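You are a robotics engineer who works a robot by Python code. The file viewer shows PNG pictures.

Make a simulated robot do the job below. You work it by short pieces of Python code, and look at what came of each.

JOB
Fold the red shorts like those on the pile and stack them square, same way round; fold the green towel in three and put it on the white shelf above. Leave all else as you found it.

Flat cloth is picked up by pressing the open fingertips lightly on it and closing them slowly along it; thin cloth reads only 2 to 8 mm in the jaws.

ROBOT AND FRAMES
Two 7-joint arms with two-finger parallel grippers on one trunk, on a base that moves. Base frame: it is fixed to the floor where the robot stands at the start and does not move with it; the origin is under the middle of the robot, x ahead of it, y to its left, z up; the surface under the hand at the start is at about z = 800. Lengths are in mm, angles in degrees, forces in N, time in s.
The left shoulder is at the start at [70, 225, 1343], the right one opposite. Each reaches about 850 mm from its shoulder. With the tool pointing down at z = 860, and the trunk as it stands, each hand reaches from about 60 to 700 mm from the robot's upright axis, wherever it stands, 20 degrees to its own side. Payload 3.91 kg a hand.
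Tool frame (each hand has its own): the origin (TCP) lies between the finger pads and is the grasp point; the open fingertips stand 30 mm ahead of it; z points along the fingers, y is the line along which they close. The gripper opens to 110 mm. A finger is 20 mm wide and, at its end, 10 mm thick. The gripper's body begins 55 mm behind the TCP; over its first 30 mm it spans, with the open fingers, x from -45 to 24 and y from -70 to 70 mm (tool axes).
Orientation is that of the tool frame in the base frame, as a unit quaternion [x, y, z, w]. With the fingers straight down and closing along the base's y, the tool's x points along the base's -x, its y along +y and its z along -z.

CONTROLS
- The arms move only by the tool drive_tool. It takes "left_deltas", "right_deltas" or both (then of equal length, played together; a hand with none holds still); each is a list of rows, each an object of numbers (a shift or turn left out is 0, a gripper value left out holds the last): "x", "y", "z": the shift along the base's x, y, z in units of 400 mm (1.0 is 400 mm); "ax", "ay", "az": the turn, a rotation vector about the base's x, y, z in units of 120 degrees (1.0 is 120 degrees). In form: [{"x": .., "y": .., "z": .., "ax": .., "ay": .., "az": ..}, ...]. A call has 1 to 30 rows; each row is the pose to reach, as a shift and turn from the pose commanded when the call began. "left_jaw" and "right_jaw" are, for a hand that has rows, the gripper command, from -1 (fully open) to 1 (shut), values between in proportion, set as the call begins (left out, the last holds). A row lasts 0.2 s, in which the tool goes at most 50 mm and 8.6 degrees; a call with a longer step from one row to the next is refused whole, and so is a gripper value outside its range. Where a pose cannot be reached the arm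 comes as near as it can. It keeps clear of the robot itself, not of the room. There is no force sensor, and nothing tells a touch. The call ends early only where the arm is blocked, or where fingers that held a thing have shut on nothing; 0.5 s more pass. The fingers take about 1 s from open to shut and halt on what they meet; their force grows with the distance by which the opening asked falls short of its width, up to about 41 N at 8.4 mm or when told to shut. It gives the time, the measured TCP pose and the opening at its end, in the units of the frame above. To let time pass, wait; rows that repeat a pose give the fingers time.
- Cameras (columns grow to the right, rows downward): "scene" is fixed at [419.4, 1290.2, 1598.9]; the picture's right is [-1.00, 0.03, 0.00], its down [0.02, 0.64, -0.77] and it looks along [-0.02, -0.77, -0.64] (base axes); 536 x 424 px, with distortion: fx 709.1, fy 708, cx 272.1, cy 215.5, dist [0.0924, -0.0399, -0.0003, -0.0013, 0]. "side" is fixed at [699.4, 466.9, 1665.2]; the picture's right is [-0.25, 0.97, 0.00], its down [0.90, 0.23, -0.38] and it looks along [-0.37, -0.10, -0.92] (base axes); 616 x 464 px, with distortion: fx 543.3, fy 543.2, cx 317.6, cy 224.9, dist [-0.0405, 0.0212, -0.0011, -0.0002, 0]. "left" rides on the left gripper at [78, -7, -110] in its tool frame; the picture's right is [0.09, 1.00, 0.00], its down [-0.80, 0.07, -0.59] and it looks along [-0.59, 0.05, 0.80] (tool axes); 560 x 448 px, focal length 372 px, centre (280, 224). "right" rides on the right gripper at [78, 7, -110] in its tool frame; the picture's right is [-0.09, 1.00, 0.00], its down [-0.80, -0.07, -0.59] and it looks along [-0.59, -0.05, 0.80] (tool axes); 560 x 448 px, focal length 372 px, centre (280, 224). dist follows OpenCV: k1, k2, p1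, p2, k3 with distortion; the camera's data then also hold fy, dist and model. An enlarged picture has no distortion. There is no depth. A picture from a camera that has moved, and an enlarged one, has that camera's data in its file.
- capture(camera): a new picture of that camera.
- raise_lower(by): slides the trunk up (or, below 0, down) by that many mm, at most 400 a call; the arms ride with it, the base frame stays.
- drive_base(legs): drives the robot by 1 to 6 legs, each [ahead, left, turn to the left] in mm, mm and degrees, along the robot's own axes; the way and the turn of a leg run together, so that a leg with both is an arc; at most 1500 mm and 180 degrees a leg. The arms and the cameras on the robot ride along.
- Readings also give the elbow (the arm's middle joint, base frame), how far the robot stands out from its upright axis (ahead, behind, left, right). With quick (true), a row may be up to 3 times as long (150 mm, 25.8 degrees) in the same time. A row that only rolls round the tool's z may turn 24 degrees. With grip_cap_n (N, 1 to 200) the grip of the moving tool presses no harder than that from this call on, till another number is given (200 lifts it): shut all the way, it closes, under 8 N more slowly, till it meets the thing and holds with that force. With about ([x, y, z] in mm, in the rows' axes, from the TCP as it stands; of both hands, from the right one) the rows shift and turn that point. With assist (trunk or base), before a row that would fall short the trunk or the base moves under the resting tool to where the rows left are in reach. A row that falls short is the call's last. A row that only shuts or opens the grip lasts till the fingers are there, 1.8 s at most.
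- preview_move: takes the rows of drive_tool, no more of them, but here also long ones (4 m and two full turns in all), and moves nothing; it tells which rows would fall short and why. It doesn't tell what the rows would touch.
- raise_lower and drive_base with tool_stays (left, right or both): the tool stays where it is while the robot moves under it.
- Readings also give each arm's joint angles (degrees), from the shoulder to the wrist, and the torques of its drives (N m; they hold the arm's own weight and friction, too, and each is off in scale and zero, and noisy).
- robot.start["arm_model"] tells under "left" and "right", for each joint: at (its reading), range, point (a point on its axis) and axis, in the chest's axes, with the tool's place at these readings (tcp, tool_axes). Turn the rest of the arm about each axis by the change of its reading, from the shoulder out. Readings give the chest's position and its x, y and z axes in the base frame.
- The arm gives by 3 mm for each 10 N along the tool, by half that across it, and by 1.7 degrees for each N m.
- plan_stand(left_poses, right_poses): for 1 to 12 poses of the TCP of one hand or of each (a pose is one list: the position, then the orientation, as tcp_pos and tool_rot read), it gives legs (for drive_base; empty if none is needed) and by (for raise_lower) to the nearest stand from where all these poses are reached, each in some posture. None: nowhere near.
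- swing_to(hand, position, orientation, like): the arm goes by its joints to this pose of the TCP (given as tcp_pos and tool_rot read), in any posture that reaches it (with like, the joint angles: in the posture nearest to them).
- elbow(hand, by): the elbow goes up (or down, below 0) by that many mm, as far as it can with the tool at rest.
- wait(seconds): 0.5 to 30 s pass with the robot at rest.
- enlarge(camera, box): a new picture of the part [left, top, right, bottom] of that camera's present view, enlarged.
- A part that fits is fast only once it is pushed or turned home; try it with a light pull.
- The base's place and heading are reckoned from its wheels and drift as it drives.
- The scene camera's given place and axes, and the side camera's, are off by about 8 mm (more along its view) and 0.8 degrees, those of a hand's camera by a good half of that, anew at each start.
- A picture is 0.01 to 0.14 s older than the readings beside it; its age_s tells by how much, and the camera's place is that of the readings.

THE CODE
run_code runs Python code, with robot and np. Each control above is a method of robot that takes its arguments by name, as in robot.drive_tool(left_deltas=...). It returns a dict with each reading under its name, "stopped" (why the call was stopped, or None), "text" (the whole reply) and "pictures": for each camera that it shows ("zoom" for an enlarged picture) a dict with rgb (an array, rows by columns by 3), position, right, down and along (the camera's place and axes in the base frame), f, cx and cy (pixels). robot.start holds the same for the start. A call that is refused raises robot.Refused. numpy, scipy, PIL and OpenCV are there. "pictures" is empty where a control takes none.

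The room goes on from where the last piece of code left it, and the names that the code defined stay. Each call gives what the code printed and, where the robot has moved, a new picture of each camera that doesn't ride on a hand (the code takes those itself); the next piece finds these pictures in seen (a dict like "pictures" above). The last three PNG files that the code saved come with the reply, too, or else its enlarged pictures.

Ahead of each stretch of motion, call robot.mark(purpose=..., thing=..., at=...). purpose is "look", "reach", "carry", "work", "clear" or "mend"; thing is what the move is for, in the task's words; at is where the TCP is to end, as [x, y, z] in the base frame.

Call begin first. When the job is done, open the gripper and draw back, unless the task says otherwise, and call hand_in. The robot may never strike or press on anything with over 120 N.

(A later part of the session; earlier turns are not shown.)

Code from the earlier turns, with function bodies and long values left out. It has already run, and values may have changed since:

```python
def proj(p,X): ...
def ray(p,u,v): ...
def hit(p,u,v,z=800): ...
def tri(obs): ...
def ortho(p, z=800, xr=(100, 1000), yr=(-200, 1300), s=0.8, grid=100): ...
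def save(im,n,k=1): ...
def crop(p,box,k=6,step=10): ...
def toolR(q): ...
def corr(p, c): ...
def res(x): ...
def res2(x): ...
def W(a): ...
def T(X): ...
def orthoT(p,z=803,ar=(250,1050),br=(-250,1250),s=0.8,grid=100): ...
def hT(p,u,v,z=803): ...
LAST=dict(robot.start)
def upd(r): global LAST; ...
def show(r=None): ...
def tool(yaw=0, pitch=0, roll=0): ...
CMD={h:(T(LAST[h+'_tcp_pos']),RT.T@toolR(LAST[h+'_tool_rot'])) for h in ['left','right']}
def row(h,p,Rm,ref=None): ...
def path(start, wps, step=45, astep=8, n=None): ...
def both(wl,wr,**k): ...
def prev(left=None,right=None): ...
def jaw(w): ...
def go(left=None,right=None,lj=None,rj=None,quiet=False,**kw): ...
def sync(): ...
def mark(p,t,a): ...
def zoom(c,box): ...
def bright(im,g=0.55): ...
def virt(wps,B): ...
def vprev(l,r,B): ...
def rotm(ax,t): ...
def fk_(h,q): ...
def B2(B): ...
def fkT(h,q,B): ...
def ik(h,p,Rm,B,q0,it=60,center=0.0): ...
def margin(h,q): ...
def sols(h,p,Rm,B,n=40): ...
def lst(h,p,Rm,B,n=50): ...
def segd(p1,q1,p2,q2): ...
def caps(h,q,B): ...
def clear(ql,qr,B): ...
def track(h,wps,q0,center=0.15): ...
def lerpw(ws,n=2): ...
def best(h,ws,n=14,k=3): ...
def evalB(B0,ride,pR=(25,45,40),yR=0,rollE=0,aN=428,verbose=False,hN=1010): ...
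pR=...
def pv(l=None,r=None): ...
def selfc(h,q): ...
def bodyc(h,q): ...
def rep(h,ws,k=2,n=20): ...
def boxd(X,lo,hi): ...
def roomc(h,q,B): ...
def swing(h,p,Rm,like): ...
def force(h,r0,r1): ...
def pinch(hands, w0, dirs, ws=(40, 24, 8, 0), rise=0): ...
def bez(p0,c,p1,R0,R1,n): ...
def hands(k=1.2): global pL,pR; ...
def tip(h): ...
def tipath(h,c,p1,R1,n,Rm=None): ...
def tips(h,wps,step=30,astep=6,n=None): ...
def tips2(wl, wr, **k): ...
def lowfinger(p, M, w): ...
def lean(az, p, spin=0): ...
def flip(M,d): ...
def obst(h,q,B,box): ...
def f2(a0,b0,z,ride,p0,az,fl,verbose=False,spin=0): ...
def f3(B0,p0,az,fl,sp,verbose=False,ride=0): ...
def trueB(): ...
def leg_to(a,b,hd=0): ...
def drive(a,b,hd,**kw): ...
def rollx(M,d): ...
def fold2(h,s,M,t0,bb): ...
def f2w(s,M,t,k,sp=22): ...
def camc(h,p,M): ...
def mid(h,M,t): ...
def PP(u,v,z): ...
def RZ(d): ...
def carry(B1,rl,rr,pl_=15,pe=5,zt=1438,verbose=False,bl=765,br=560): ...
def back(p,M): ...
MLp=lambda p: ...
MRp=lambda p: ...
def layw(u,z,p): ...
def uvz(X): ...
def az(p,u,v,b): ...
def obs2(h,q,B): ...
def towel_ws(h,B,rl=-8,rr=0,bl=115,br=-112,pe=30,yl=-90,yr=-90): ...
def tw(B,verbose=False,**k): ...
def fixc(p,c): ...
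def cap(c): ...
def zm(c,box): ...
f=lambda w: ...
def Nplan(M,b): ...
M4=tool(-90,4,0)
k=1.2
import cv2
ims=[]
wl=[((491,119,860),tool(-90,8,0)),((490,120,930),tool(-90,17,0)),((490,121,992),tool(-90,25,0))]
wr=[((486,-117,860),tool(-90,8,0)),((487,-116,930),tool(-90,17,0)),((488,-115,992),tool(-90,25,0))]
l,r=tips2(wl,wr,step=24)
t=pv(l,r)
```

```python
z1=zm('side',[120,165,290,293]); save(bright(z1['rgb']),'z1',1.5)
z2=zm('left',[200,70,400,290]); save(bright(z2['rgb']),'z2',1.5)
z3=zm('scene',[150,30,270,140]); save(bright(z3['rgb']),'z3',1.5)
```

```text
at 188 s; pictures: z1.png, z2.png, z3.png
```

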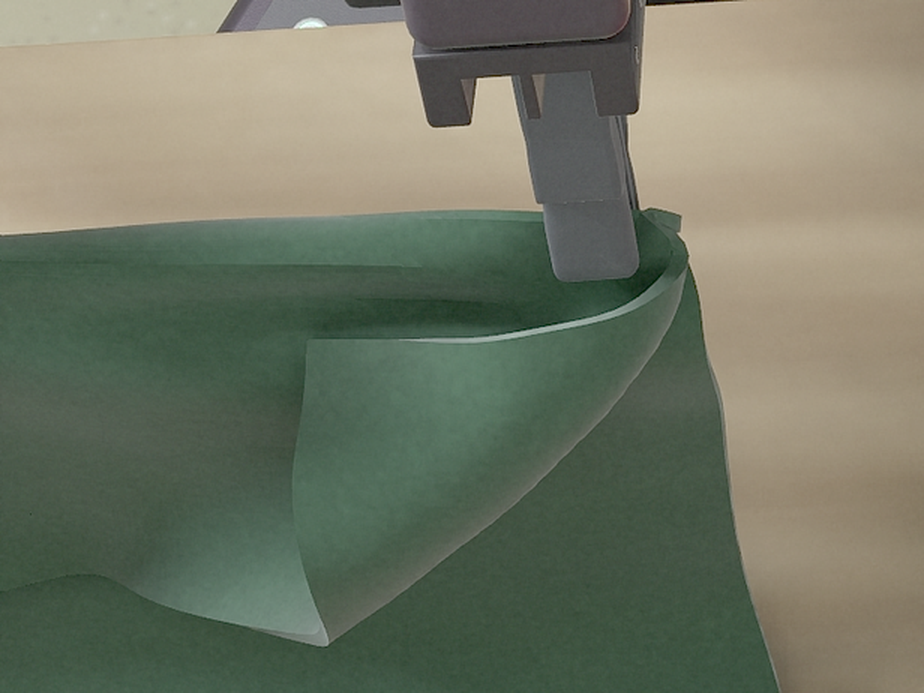

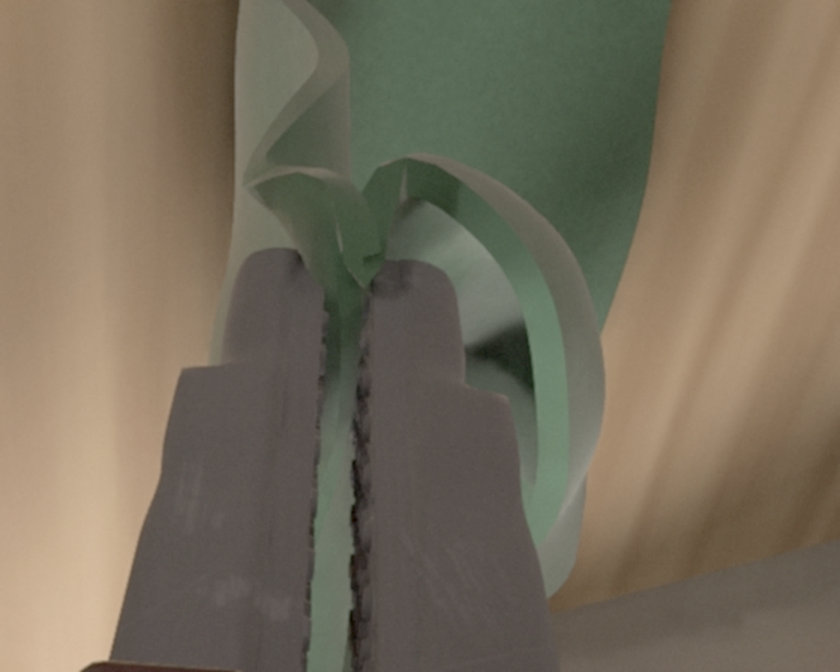

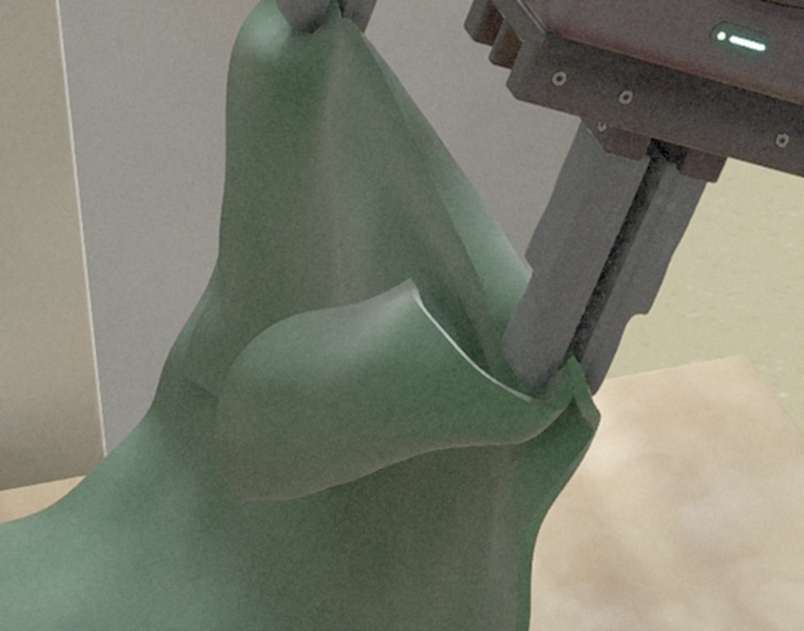

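```python
am=robot.start['arm_model']['left']
print([(j['range']) for j in am['joints']] if 'joints' in am else am)
pd=cap('side'); ps=cap('scene')
print('far edge',[hT(pd,u,v,803).tolist() for u,v in [(81,393),(140,391),(195,388),(240,378),(272,373)]])
print(T(tri([(z1,308/1.5,340/1.5),(z3,412/1.5,280/1.5)])[0]), tri([(z1,308/1.5,340/1.5),(z3,412/1.5,280/1.5)])[1])
print(T(tri([(z1,327/1.5,645/1.5),(z3,235/1.5,497/1.5)])[0]), tri([(z1,327/1.5,645/1.5),(z3,235/1.5,497/1.5)])[1])
for a,z,p in [(545,990,15),(545,990,10),(545,990,5),(545,990,0),(545,960,5),(545,960,0)]:
    l,r=tips2([((a,121,z),tool(-90,p,0))],[((a,-115,z),tool(-90,p,0))])
    print(a,z,p,pv(l,r)[:160])
```

```text
{'at': [-11.59, 106.95, -23.59, 121.7, -51.12, -2.98, 118.73], 'range': [[-66.0, 170.0], [-23.0, 147.0], [-147.0, 147.0], [2.0, 144.0], [-84.0, 84.0], [-115.0, 115.0], [-172.0, 172.0]], 'point': [[66.6, 152.1, 0.7], [66.6, 222.1, 0.8], [71.8, 308.2, 26.7], [100.4, 511.3, 76.0], [300.8, 414.2, -103.0], [299.2, 410.9, -177.9], [299.4, 411.1, -232.9]], 'axis': [[0.0, -1.0, -0.0021], [0.9801, 0.0004, -0.1985], [-0.0579, -0.956, -0.2878], [-0.5662, 0.2688, -0.7792], [-0.4813, -0.8752, 0.0478], [-0.8763, 0.4818, -0.0027], [-0.0044, -0.0024, 1.0]], 'slides': [False, False, False, False, False, False, False], 'tcp': [300.0, 411.4, -367.9], 'tool_axes': [[-1.0, 0.0012, -0.0044], [0.0012, 1.0, 0.0024], [0.0044, 0.0024, -1.0]]}
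far edge [[694.9, -138.3, 803.0], [697.8, -47.4, 803.0], [698.8, 37.0, 803.0], [688.5, 106.3, 803.0], [684.4, 156.0, 803.0]]
[507.52807544  47.04349622 984.93566051] [[0.0, -0.6], [-0.4, 0.2]]
[565.17342947  36.89452996 914.55058236] [[0.0, -1.8], [-1.4, 0.6]]
545 990 15 every row is in reach
545 990 10 every row is in reach
545 990 5 every row is in reach
545 990 0 left hand would fall short: row 5 (row 5: joint 6 at its end (1 is at the shoulder); short by 4.0 mm and 2.0 degrees; another posture of the arm reaches the las
545 960 5 every row is in reach
545 960 0 every row is in reach
at 188 s; pictures: scene, side
```

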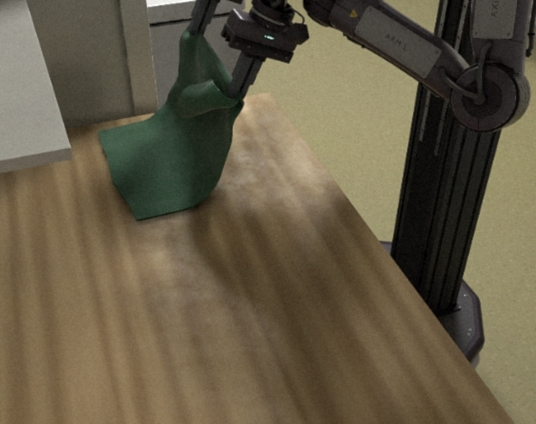

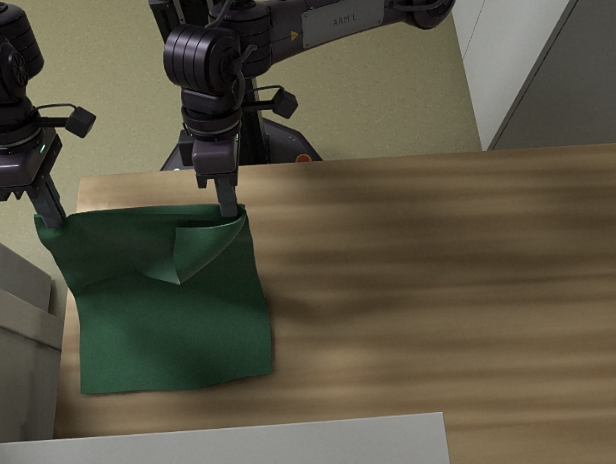

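```python
wl=[((550,122,992),tool(-90,5,0))]
wr=[((550,-116,992),tool(-90,5,0))]
l,r=tips2(wl,wr,step=70,astep=22)
print(len(l))
t=pv(l,r); print(t[:300])
if t.lower().startswith('every'):
    mark('work','green towel: swing the fold over the second fold line',(547,122,1022))
    go(l+l[-1:],r+r[-1:],quick=True)
    hands()
    z=zm('scene',[60,20,320,226]); save(bright(z['rgb']),'z')
```

```text
1
every row is in reach
left T [ 548.3  122.3 1021.7] z [ 0.09 -0.   -1.  ] y [ 1.   -0.    0.09] w 4.1 q [15.4, 5.5, -35.1, 106.2, 27.1, -113.3, -81.8] elb [ 251.  296. 1072.]
right T [ 547.3 -114.9 1021.7] z [ 0.09  0.   -1.  ] y [ 1.   -0.    0.09] w 4.2 q [6.6, 7.7, -16.8, 113.4, 19.8, -113.6, 89.3] elb [ 215. -207. 1063.]
base [89.  55.3] 0.43 chest z 1356.8 stopped None t 189.4
at 191 s; pictures: scene, side, hands.png, z.png
```

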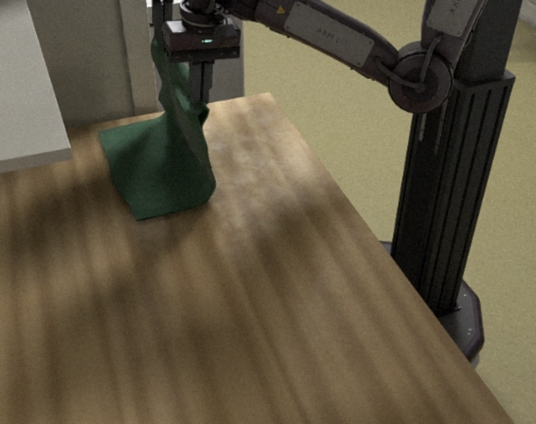

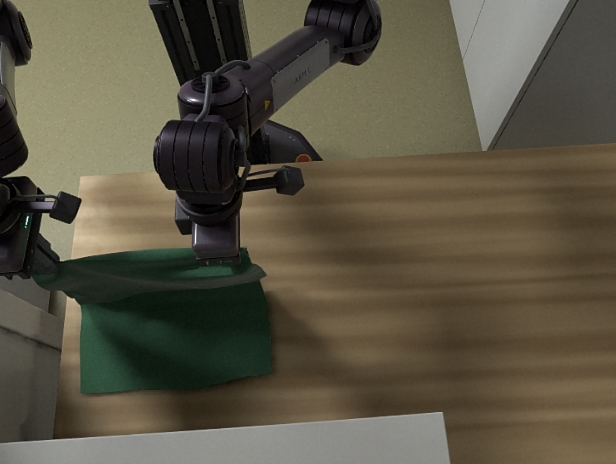

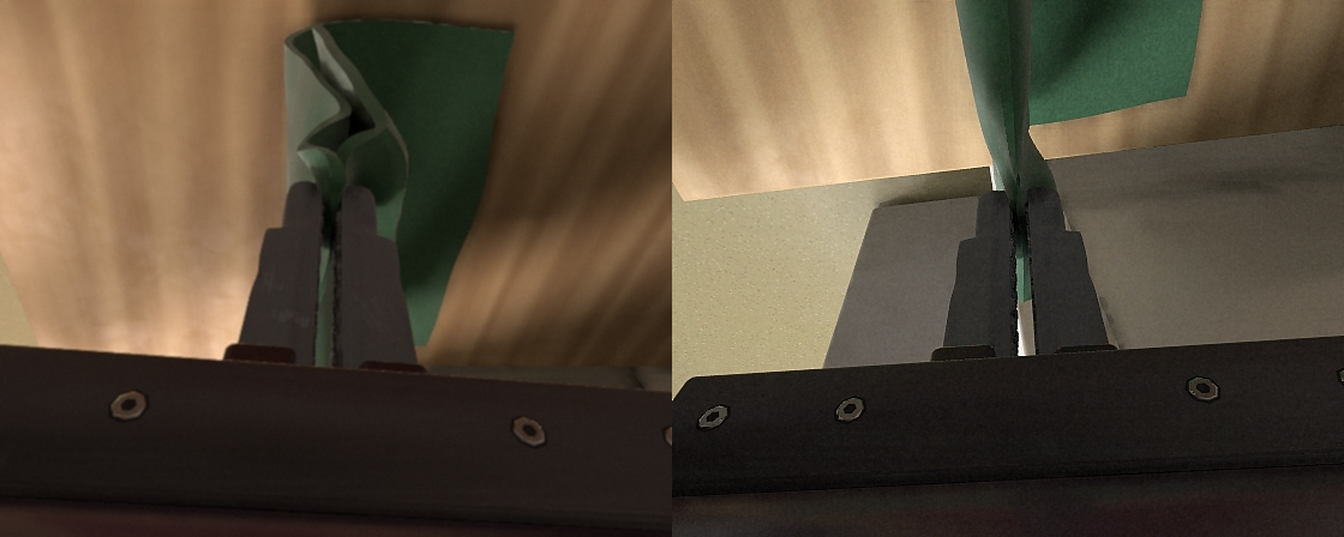

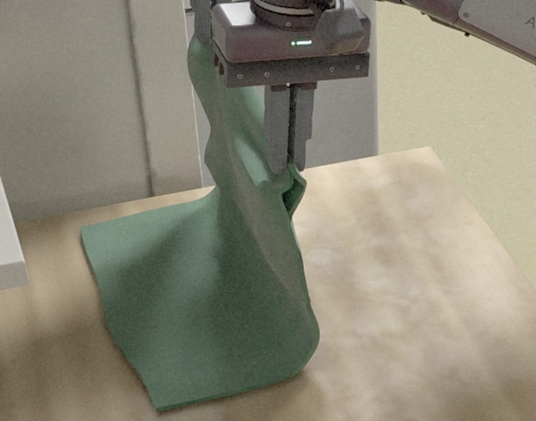

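```python
z1=zm('side',[20,220,300,410]); save(bright(z1['rgb']),'z1',1.7)
z2=zm('left',[200,0,440,192]); save(bright(z2['rgb']),'z2',1.7)
z3=zm('scene',[110,85,260,230]); save(bright(z3['rgb']),'z3',1.9)
print(z1['rgb'].shape,z2['rgb'].shape,z3['rgb'].shape)
```

```text
(462, 616, 3) (448, 560, 3) (421, 536, 3)
at 191 s; pictures: z1.png, z2.png, z3.png
```

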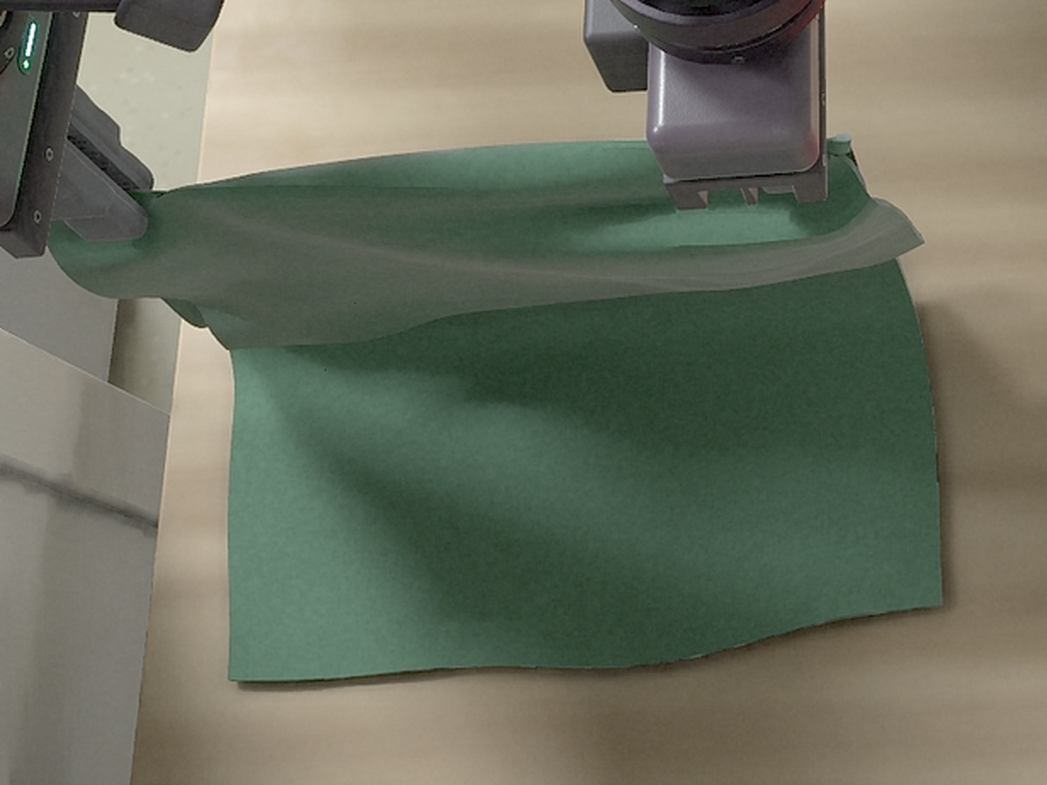

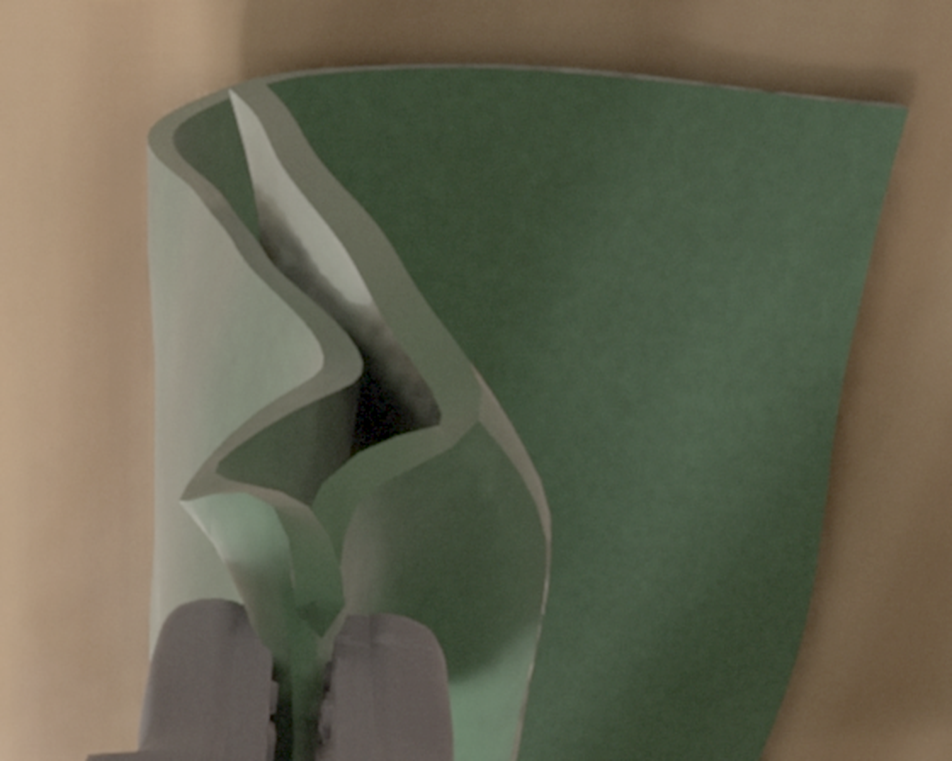

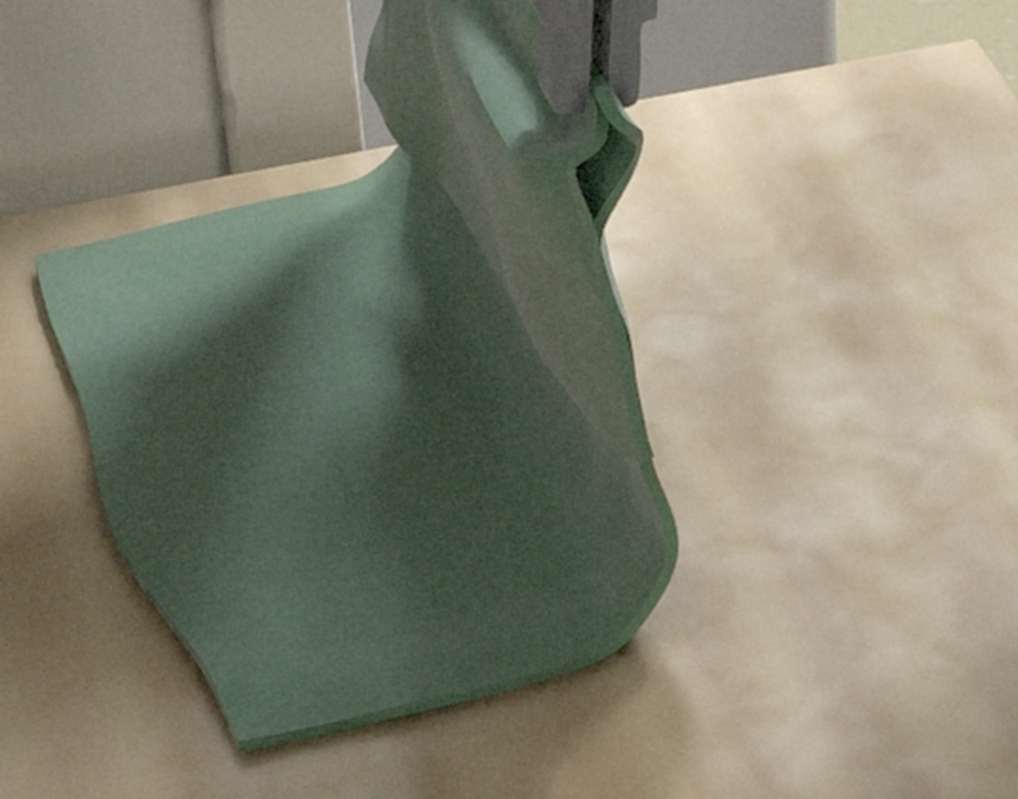

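```python
def tr(o):
    X,e=tri(o); return T(X).round(1).tolist(),e
print('flap L corner',tr([(z1,922/1.7,243/1.7),(z2,245/1.7,88/1.7),(z3,652/1.9,457/1.9)]))
print('flap L corner',tr([(z1,922/1.7,243/1.7),(z3,652/1.9,457/1.9)]))
print('far L corner',tr([(z1,942/1.7,604/1.7),(z2,908/1.7,105/1.7),(z3,240/1.9,745/1.9)]))
print('far R corner',tr([(z1,229/1.7,681/1.7),(z3,37/1.9,257/1.9)]))
print('crease L',tr([(z1,850/1.7,137/1.7),(z2,185/1.7,498/1.7),(z3,641/1.9,135/1.9)]))
print('flap R?',tr([(z1,228/1.7,348/1.7),(z3,365/1.9,78/1.9)]),tr([(z1,203/1.7,327/1.7),(z3,365/1.9,78/1.9)]),tr([(z1,228/1.7,348/1.7),(z3,405/1.9,150/1.9)]))
def hb(p,u,v,b):
    o=T(p['position']); d=T(p['position']+ray(p,u,v))-o; return (o+d*(b-o[1])/d[1]).round(1)
P=np.array([hb(z3,u/1.9,v/1.9,152) for u,v in [(240,745),(400,712),(560,675),(625,648),(665,595),(678,545),(665,495),(652,457),(632,350),(604,235),(641,135),(600,78)]])
print(P[:,[0,2]].tolist(), np.cumsum(np.linalg.norm(np.diff(P,axis=0),axis=1)).round())
print('far edge',[hT(z1,u/1.7,v/1.7,803).tolist() for u,v in [(229,681),(450,668),(620,667),(700,657),(800,630),(942,604)]])
z4=zm('right',[200,0,480,224]); save(z4['rgb'],'z4',1.7)
```

```text
flap L corner ([549.9, 157.9, 881.4], [[-0.9, -2.0], [-3.9, -5.3], [-3.9, 0.7]])
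flap L corner ([549.4, 158.6, 881.3], [[-0.0, -2.6], [-2.8, 1.3]])
far L corner ([685.0, 154.3, 802.9], [[-1.6, 0.6], [-2.1, -6.8], [-1.5, -1.4]])
far R corner ([693.9, -139.6, 802.0], [[0.1, -0.7], [-0.7, 0.2]])
crease L ([541.3, 140.3, 985.5], [[-2.5, -1.5], [3.0, -12.2], [-0.9, -0.3]])
flap R? ([568.5, -129.8, 857.4], [[0.0, 0.0], [0.0, 0.0]]) ([561.4, -143.7, 850.2], [[0.0, 6.5], [6.0, -2.6]]) ([553.8, -149.7, 811.5], [[0.1, -2.0], [-1.9, 0.8]])
[[683.9, 799.7], [632.7, 798.4], [580.1, 798.7], [558.1, 803.8], [544.0, 821.6], [538.8, 840.5], [542.3, 861.1], [545.8, 876.8], [550.3, 918.1], [556.8, 961.0], [543.9, 992.7], [555.2, 1014.1]] [ 51. 104. 126. 149. 169. 190. 206. 247. 291. 325. 349.]
far edge [[694.6, -139.1, 803.0], [695.9, -48.5, 803.0], [700.5, 21.6, 803.0], [698.9, 54.6, 803.0], [691.0, 96.0, 803.0], [684.7, 155.4, 803.0]]
at 191 s; pictures: z4.png
```

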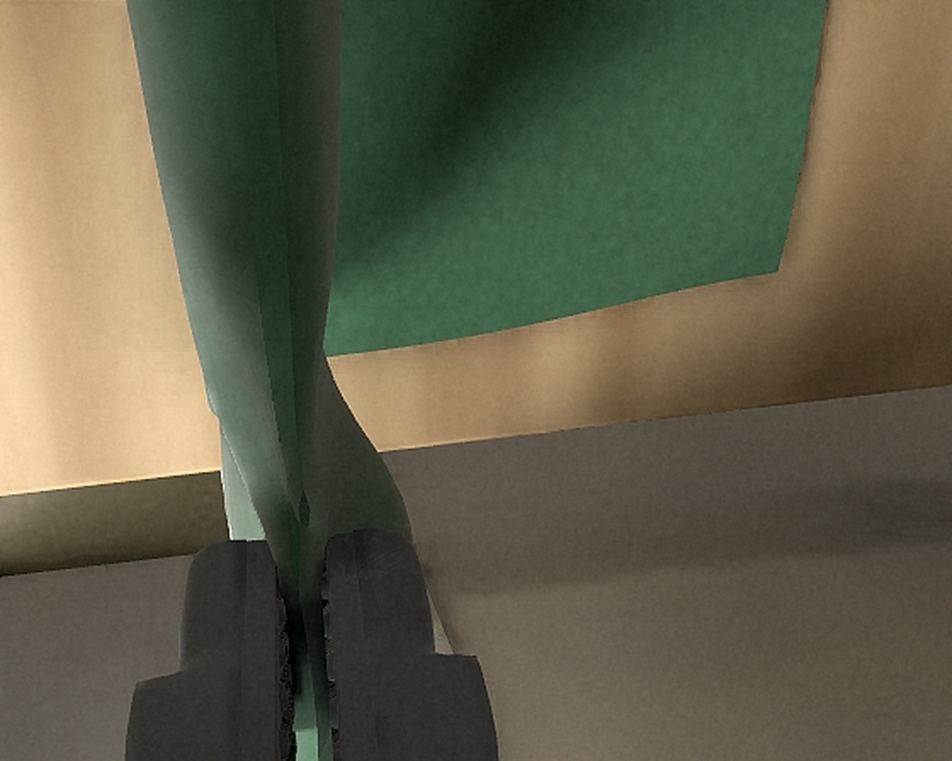

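```python
print('flap edge',[hT(z1,u/1.7,v/1.7,z).tolist() for u,v,z in [(800,277,872),(700,291,868),(560,303,864),(450,315,860),(350,343,858)]])
P=lambda p:tool(-90,p,0)
WL=[((534,123,965),P(5)),((528,124,945),P(4)),((536,125,931),P(3)),((555,125,919),P(2)),((582,126,904),P(1)),((625,127,862),P(-2)),((660,127,828),P(-4)),((671,127,817),P(-4))]
WR=[((536,-114,966),P(5)),((531,-113,947),P(4)),((539,-112,935),P(3)),((562,-111,926),P(2)),((589,-110,906),P(1)),((632,-109,862),P(-2)),((667,-109,828),P(-4)),((678,-109,817),P(-4))]
l,r=tips2(WL,WR,step=25)
print(len(l),pv(l,r)[:300])
B=trueB(); print(B)
for h,w in (('left',l),('right',r)):
    qs,em=track(h,[(p,M,B) for p,M in w],np.array(LAST[h+'_joint angles']),center=0)
    print(h,em,qs[-1].round(),[round(min(obs2(h,q,B)[i] for q in qs)) for i in range(3)])
```

```text
flap edge [[559.4, 107.4, 872.0], [561.2, 65.8, 868.0], [561.0, 7.6, 864.0], [561.7, -38.6, 860.0], [570.1, -79.7, 858.0]]
13 every row is in reach
(np.float64(87.75282087107757), np.float64(50.03801005836669), np.float64(0.6999482061810093), np.float64(1356.8))
left 0.12680251130299797 [ 38. -13. -10.  37.  17. -80. -91.] [304, 41, 86]
right 0.3015156354906626 [ 34.  -6.  -5.  45.  14. -83.  84.] [67, 35, 86]
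at 191 s; pictures: scene, side
```

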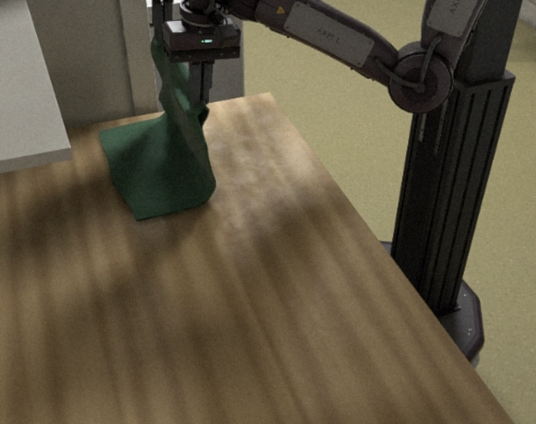

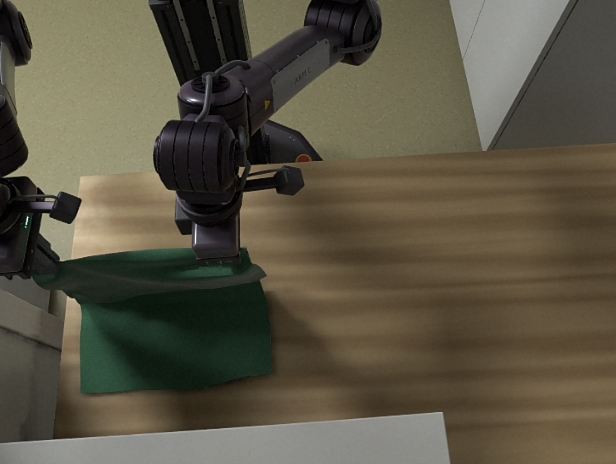

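```python
l,r=tips2(WL[:5],WR[:5],step=22)
mark('work','green towel: second fold',(673,127,847))
go(l,r)
hands()
z3=zm('scene',[90,80,250,230]); save(bright(z3['rgb']),'z3',1.7)
```

```text
left T [582.3 126.4 934.1] z [ 0.02 -0.   -1.  ] y [ 1.   -0.    0.02] w 4.1 q [14.8, -1.9, -27.5, 87.5, 24.4, -101.4, -87.5] elb [ 250.  260. 1072.]
right T [ 588.  -108.6  936.7] z [ 0.02 -0.   -1.  ] y [ 1.   -0.    0.02] w 4.2 q [10.5, 2.0, -14.5, 93.4, 19.8, -102.3, 85.5] elb [ 236. -177. 1066.]
base [89.  55.3] 0.43 chest z 1356.8 stopped None t 193.1
at 194 s; pictures: scene, side, hands.png, z3.png
```

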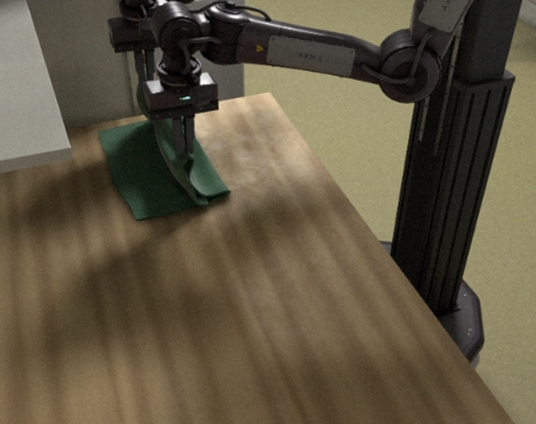

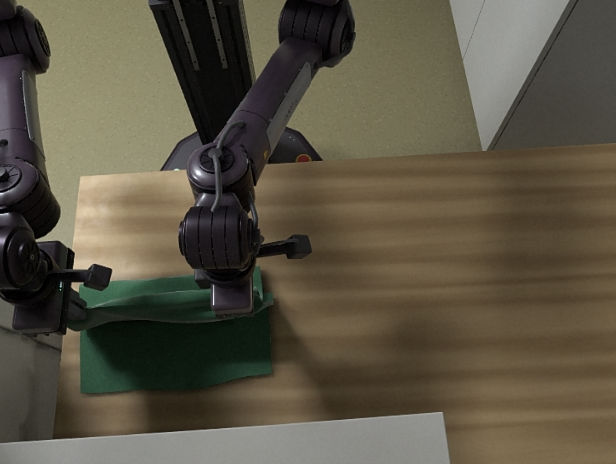

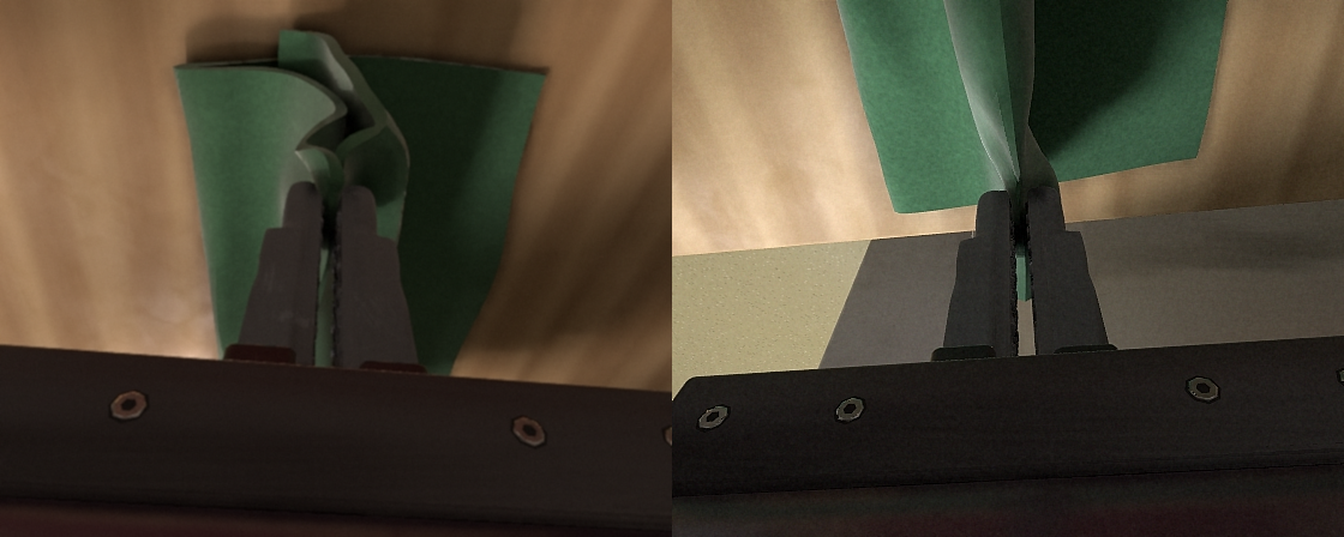

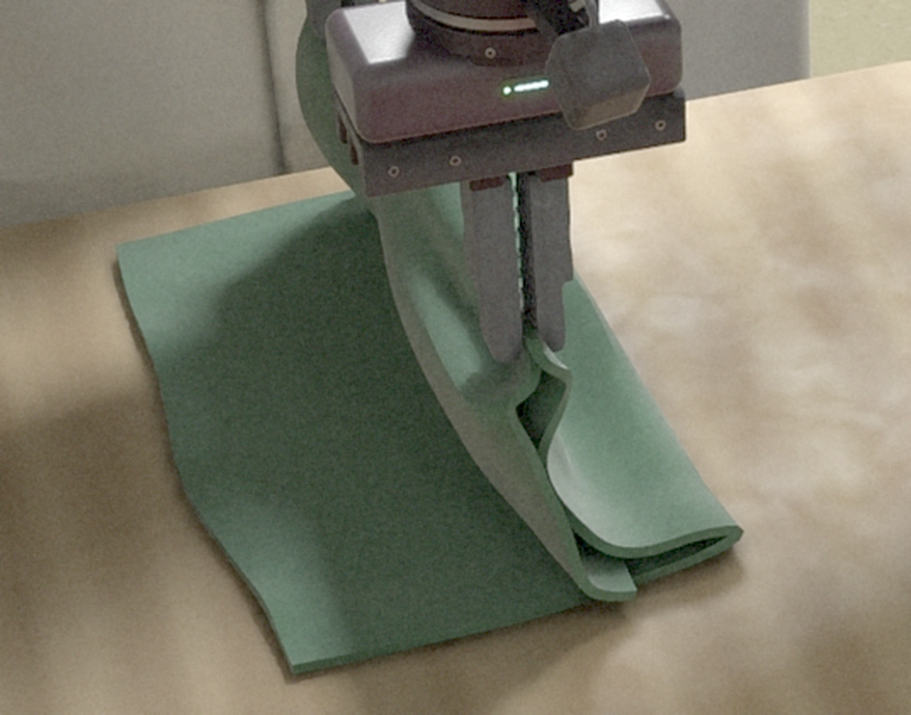

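```python
k=1.2
print('L fold',[hT(pL,u/k,v/k,807).tolist() for u,v in [(176,68),(190,140),(207,250),(218,345)]])
print('L far',[hT(pL,u/k,v/k,802).tolist() for u,v in [(546,70),(530,140),(505,245),(455,370)]])
print('L flap corner',[hT(pL,u/k,v/k,806).tolist() for u,v in [(280,32),(278,62)]])
print('R fold',[hT(pR,(u-672)/k,v/k,807).tolist() for u,v in [(838,3),(868,115),(895,211)]])
print('R far',[hT(pR,(u-672)/k,v/k,802).tolist() for u,v in [(1227,3),(1212,90),(1198,157)]])
pd=cap('side'); o=orthoT(pd,805,(450,760),(-200,220),2.2,50); save(bright(o),'o')
```

```text
L fold [[511.3, 140.5, 807.0], [514.3, 106.4, 807.0], [517.4, 38.9, 807.0], [518.7, -42.4, 807.0]]
L far [[685.8, 153.8, 802.0], [690.2, 119.6, 802.0], [698.0, 53.8, 802.0], [696.0, -61.8, 802.0]]
L flap corner [[558.8, 159.5, 806.0], [558.1, 147.0, 806.0]]
R fold [[518.2, -49.0, 807.0], [517.8, -98.5, 807.0], [518.1, -154.2, 807.0]]
R far [[693.8, -66.1, 802.0], [693.8, -104.7, 802.0], [692.4, -140.6, 802.0]]
at 194 s; pictures: o.png
```

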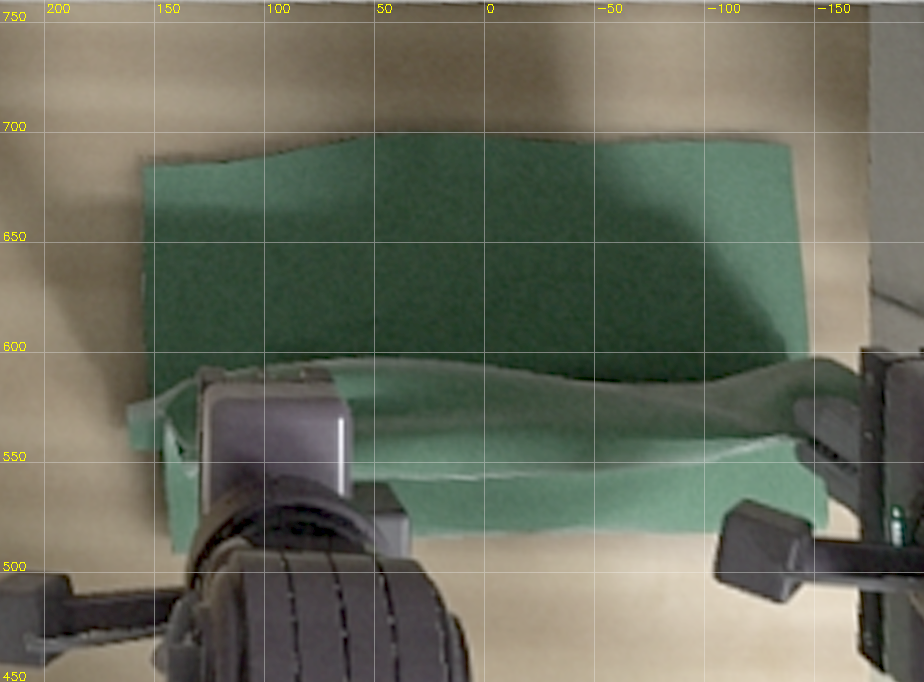

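```python
WL2=[((627,128,862),P(-2)),((661,128,829),P(-4)),((671,128,819),P(-4))]
WR2=[((633,-108,863),P(-2)),((667,-108,829),P(-4)),((677,-108,819),P(-4))]
l,r=tips2(WL2,WR2,step=22)
go(l,r)
hands()
z3=zm('scene',[90,100,250,240]); save(bright(z3['rgb']),'z3',1.7)
```

```text
left T [675.1 127.1 850.3] z [-0.07 -0.   -1.  ] y [ 1.   -0.   -0.07] w 4.4 q [37.2, -12.9, -11.0, 39.2, 14.9, -81.5, -88.7] elb [ 348.  209. 1137.]
right T [ 679.3 -106.5  849.7] z [-0.07 -0.   -1.  ] y [ 1.   -0.   -0.07] w 4.2 q [32.9, -5.7, -5.3, 47.8, 15.2, -84.6, 83.2] elb [ 339. -139. 1117.]
base [89.  55.2] 0.43 chest z 1357.0 stopped None t 195.4
at 195 s; pictures: scene, side, hands.png, z3.png
```

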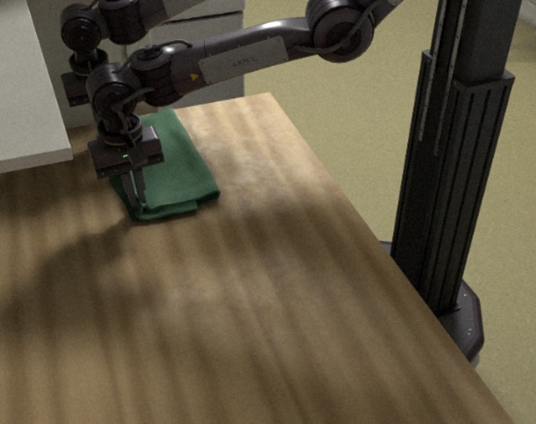

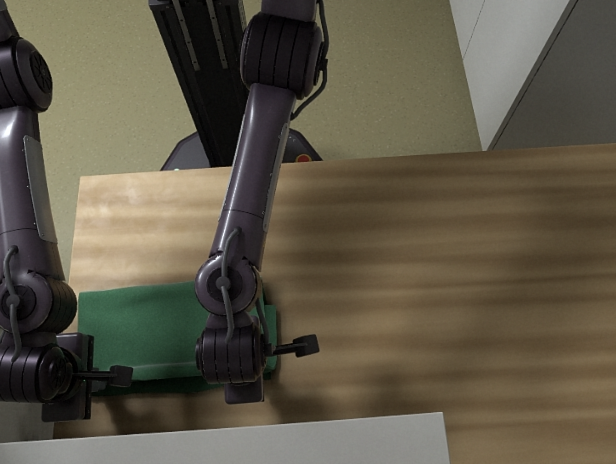

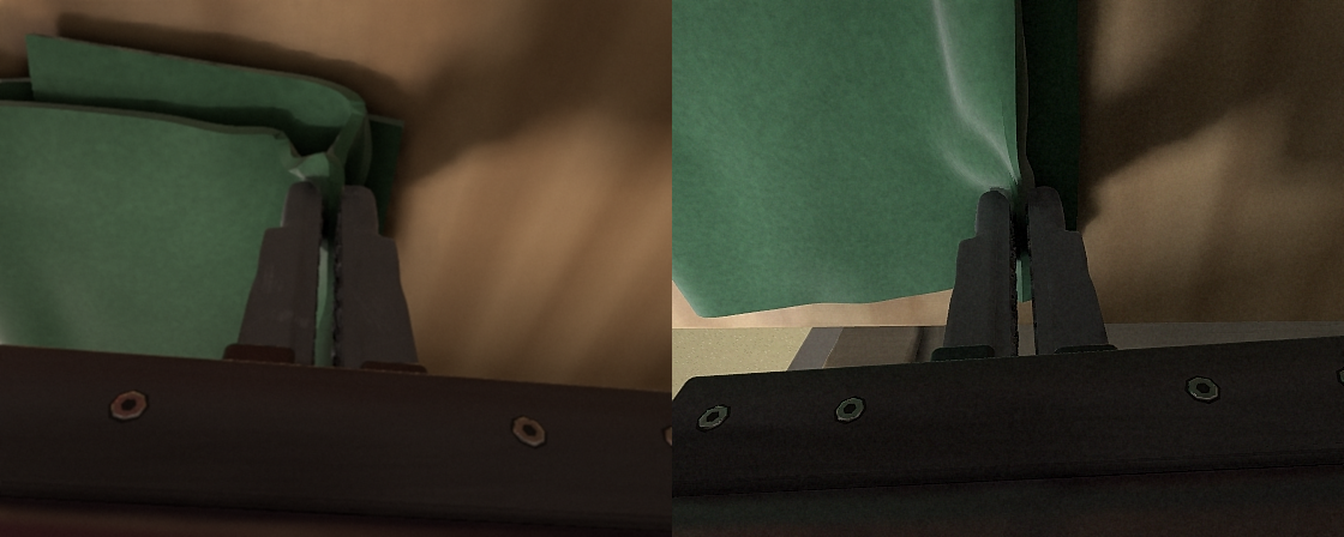

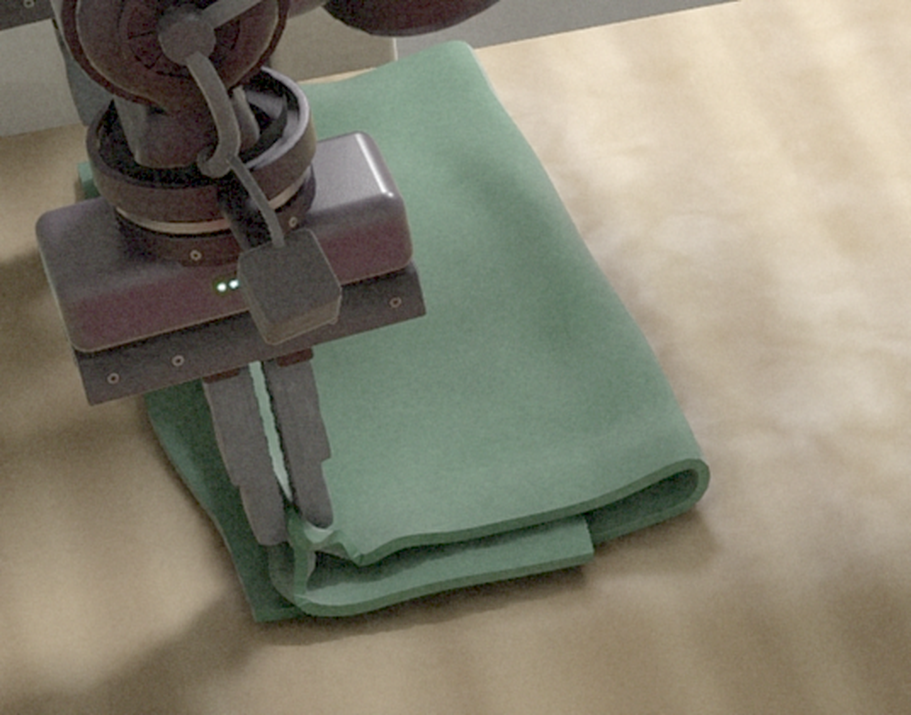

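```python
print(hb(z3,708/1.7,480/1.7,143), hT(pR,(703-672)/1.2,315/1.2,810))
WL3=[((679,128,818),P(-2)),((688,128,818),P(0)),((695,128,820),P(2)),((696,128,832),P(3)),((688,126,850),P(3))]
WR3=[((685,-108,818),P(-2)),((694,-108,818),P(0)),((700,-108,820),P(2)),((701,-108,832),P(3)),((693,-107,850),P(3))]
l,r=tips2(WL3,WR3,step=22)
l=l[:1]+l; r=r[:1]+r
l[0]=CMD['left']; r[0]=CMD['right']
t=pv(l,r); print(t[:200])
if t.startswith('every'):
    mark('clear','green towel: let go of the second fold',(686,126,880))
    go(l,r,lj=44,rj=44)
    hands()
    z3=zm('scene',[90,100,250,240]); save(bright(z3['rgb']),'z3',1.7)
```

```text
[529.8 143.  808.7] [ 526.9 -157.2  810. ]
every row is in reach
left T [687.  126.6 879.5] z [ 0.05 -0.   -1.  ] y [ 1.   -0.    0.05] w 44.4 q [32.1, -11.2, -14.7, 52.0, 16.4, -82.2, -88.7] elb [ 329.  216. 1119.]
right T [ 691.8 -106.   880.3] z [ 0.05  0.   -1.  ] y [1.   0.   0.05] w 44.2 q [29.0, -5.1, -6.7, 58.6, 17.0, -84.6, 81.9] elb [ 324. -142. 1105.]
base [88.9 55.3] 0.43 chest z 1356.8 stopped None t 197.9
at 198 s; pictures: scene, side, hands.png, z3.png
```

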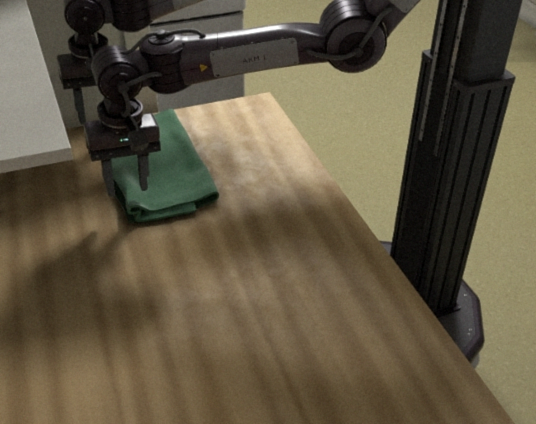

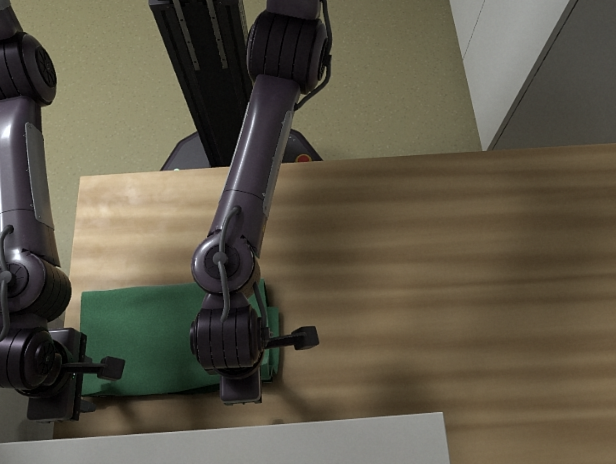

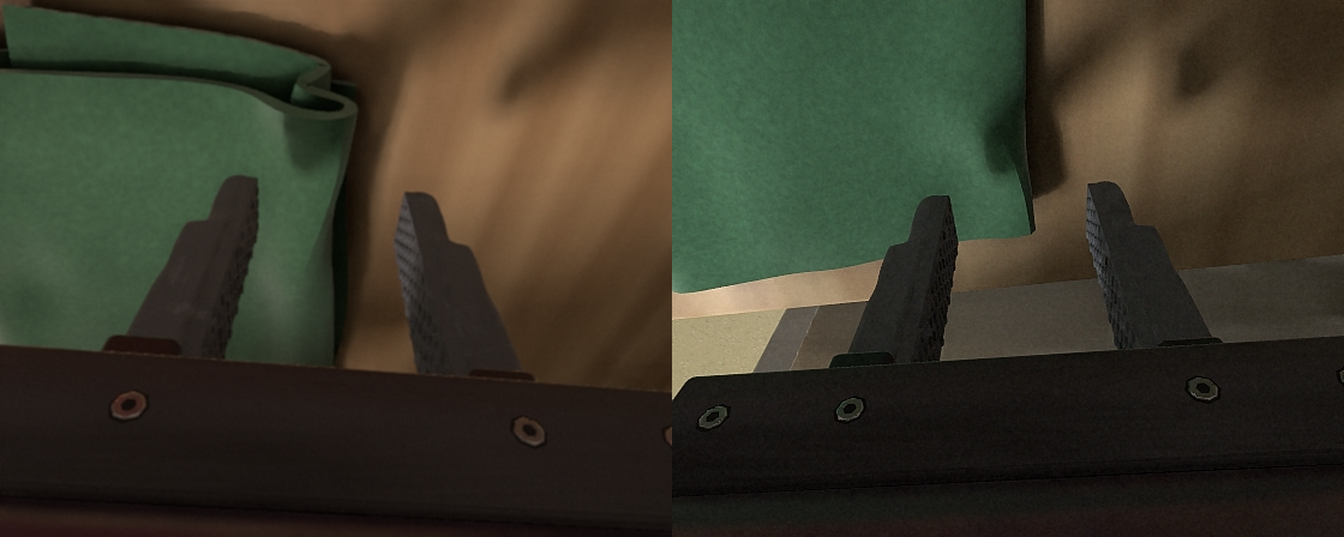

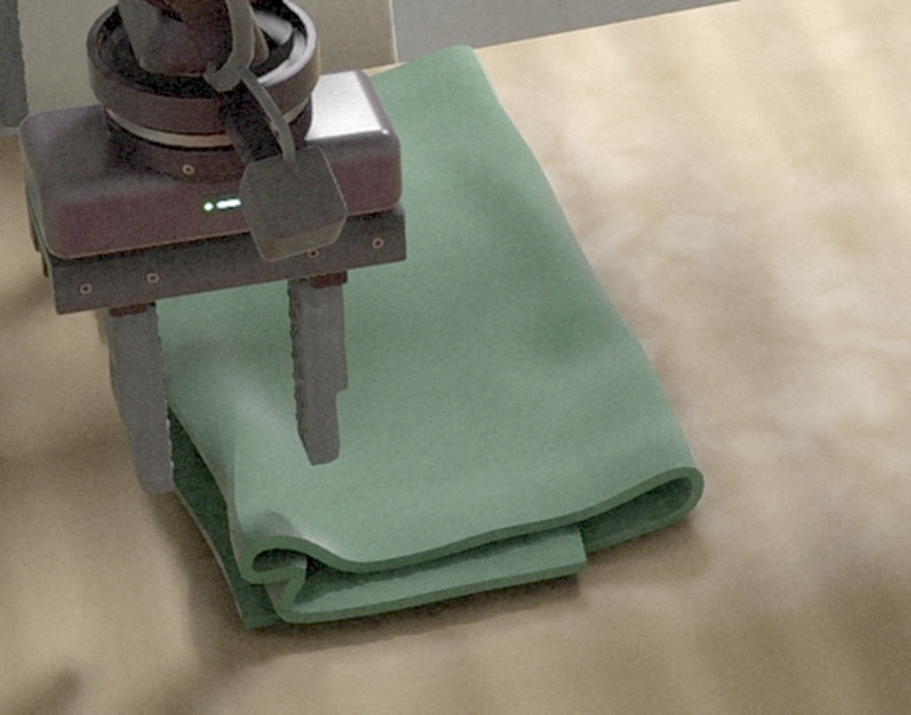

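```python
zs=zm('side',[50,255,310,420]); o=orthoT(zs,808,(480,760),(-200,220),2.4,50); save(bright(o),'o')
z2=zm('left',[150,0,370,176]); save(bright(z2['rgb']),'z2',1.5)
z4=zm('right',[150,0,420,216]); save(bright(z4['rgb']),'z4',1.5)
k=1.2
print('L ridge',[hT(pL,u/k,v/k,815).tolist() for u,v in [(356,105),(345,160),(328,230),(332,290),(333,360)]])
print('L bottom',[hT(pL,u/k,v/k,802).tolist() for u,v in [(359,84),(350,160),(346,220),(347,300),(338,360)]])
print('R far',[hT(pR,(u-672)/k,v/k,808).tolist() for u,v in [(1026,3),(1026,110),(1030,180),(1034,232)]])
```

```text
L ridge [[698.0, 149.1, 815.0], [696.3, 128.5, 815.0], [692.4, 97.0, 815.0], [697.0, 64.5, 815.0], [701.7, 16.6, 815.0]]
L bottom [[699.8, 153.0, 802.0], [699.8, 123.1, 802.0], [701.2, 94.7, 802.0], [706.7, 47.5, 802.0], [706.5, 2.1, 802.0]]
R far [[702.9, -48.1, 808.0], [700.7, -83.6, 808.0], [700.5, -113.0, 808.0], [700.8, -138.9, 808.0]]
at 198 s; pictures: o.png, z2.png, z4.png
```

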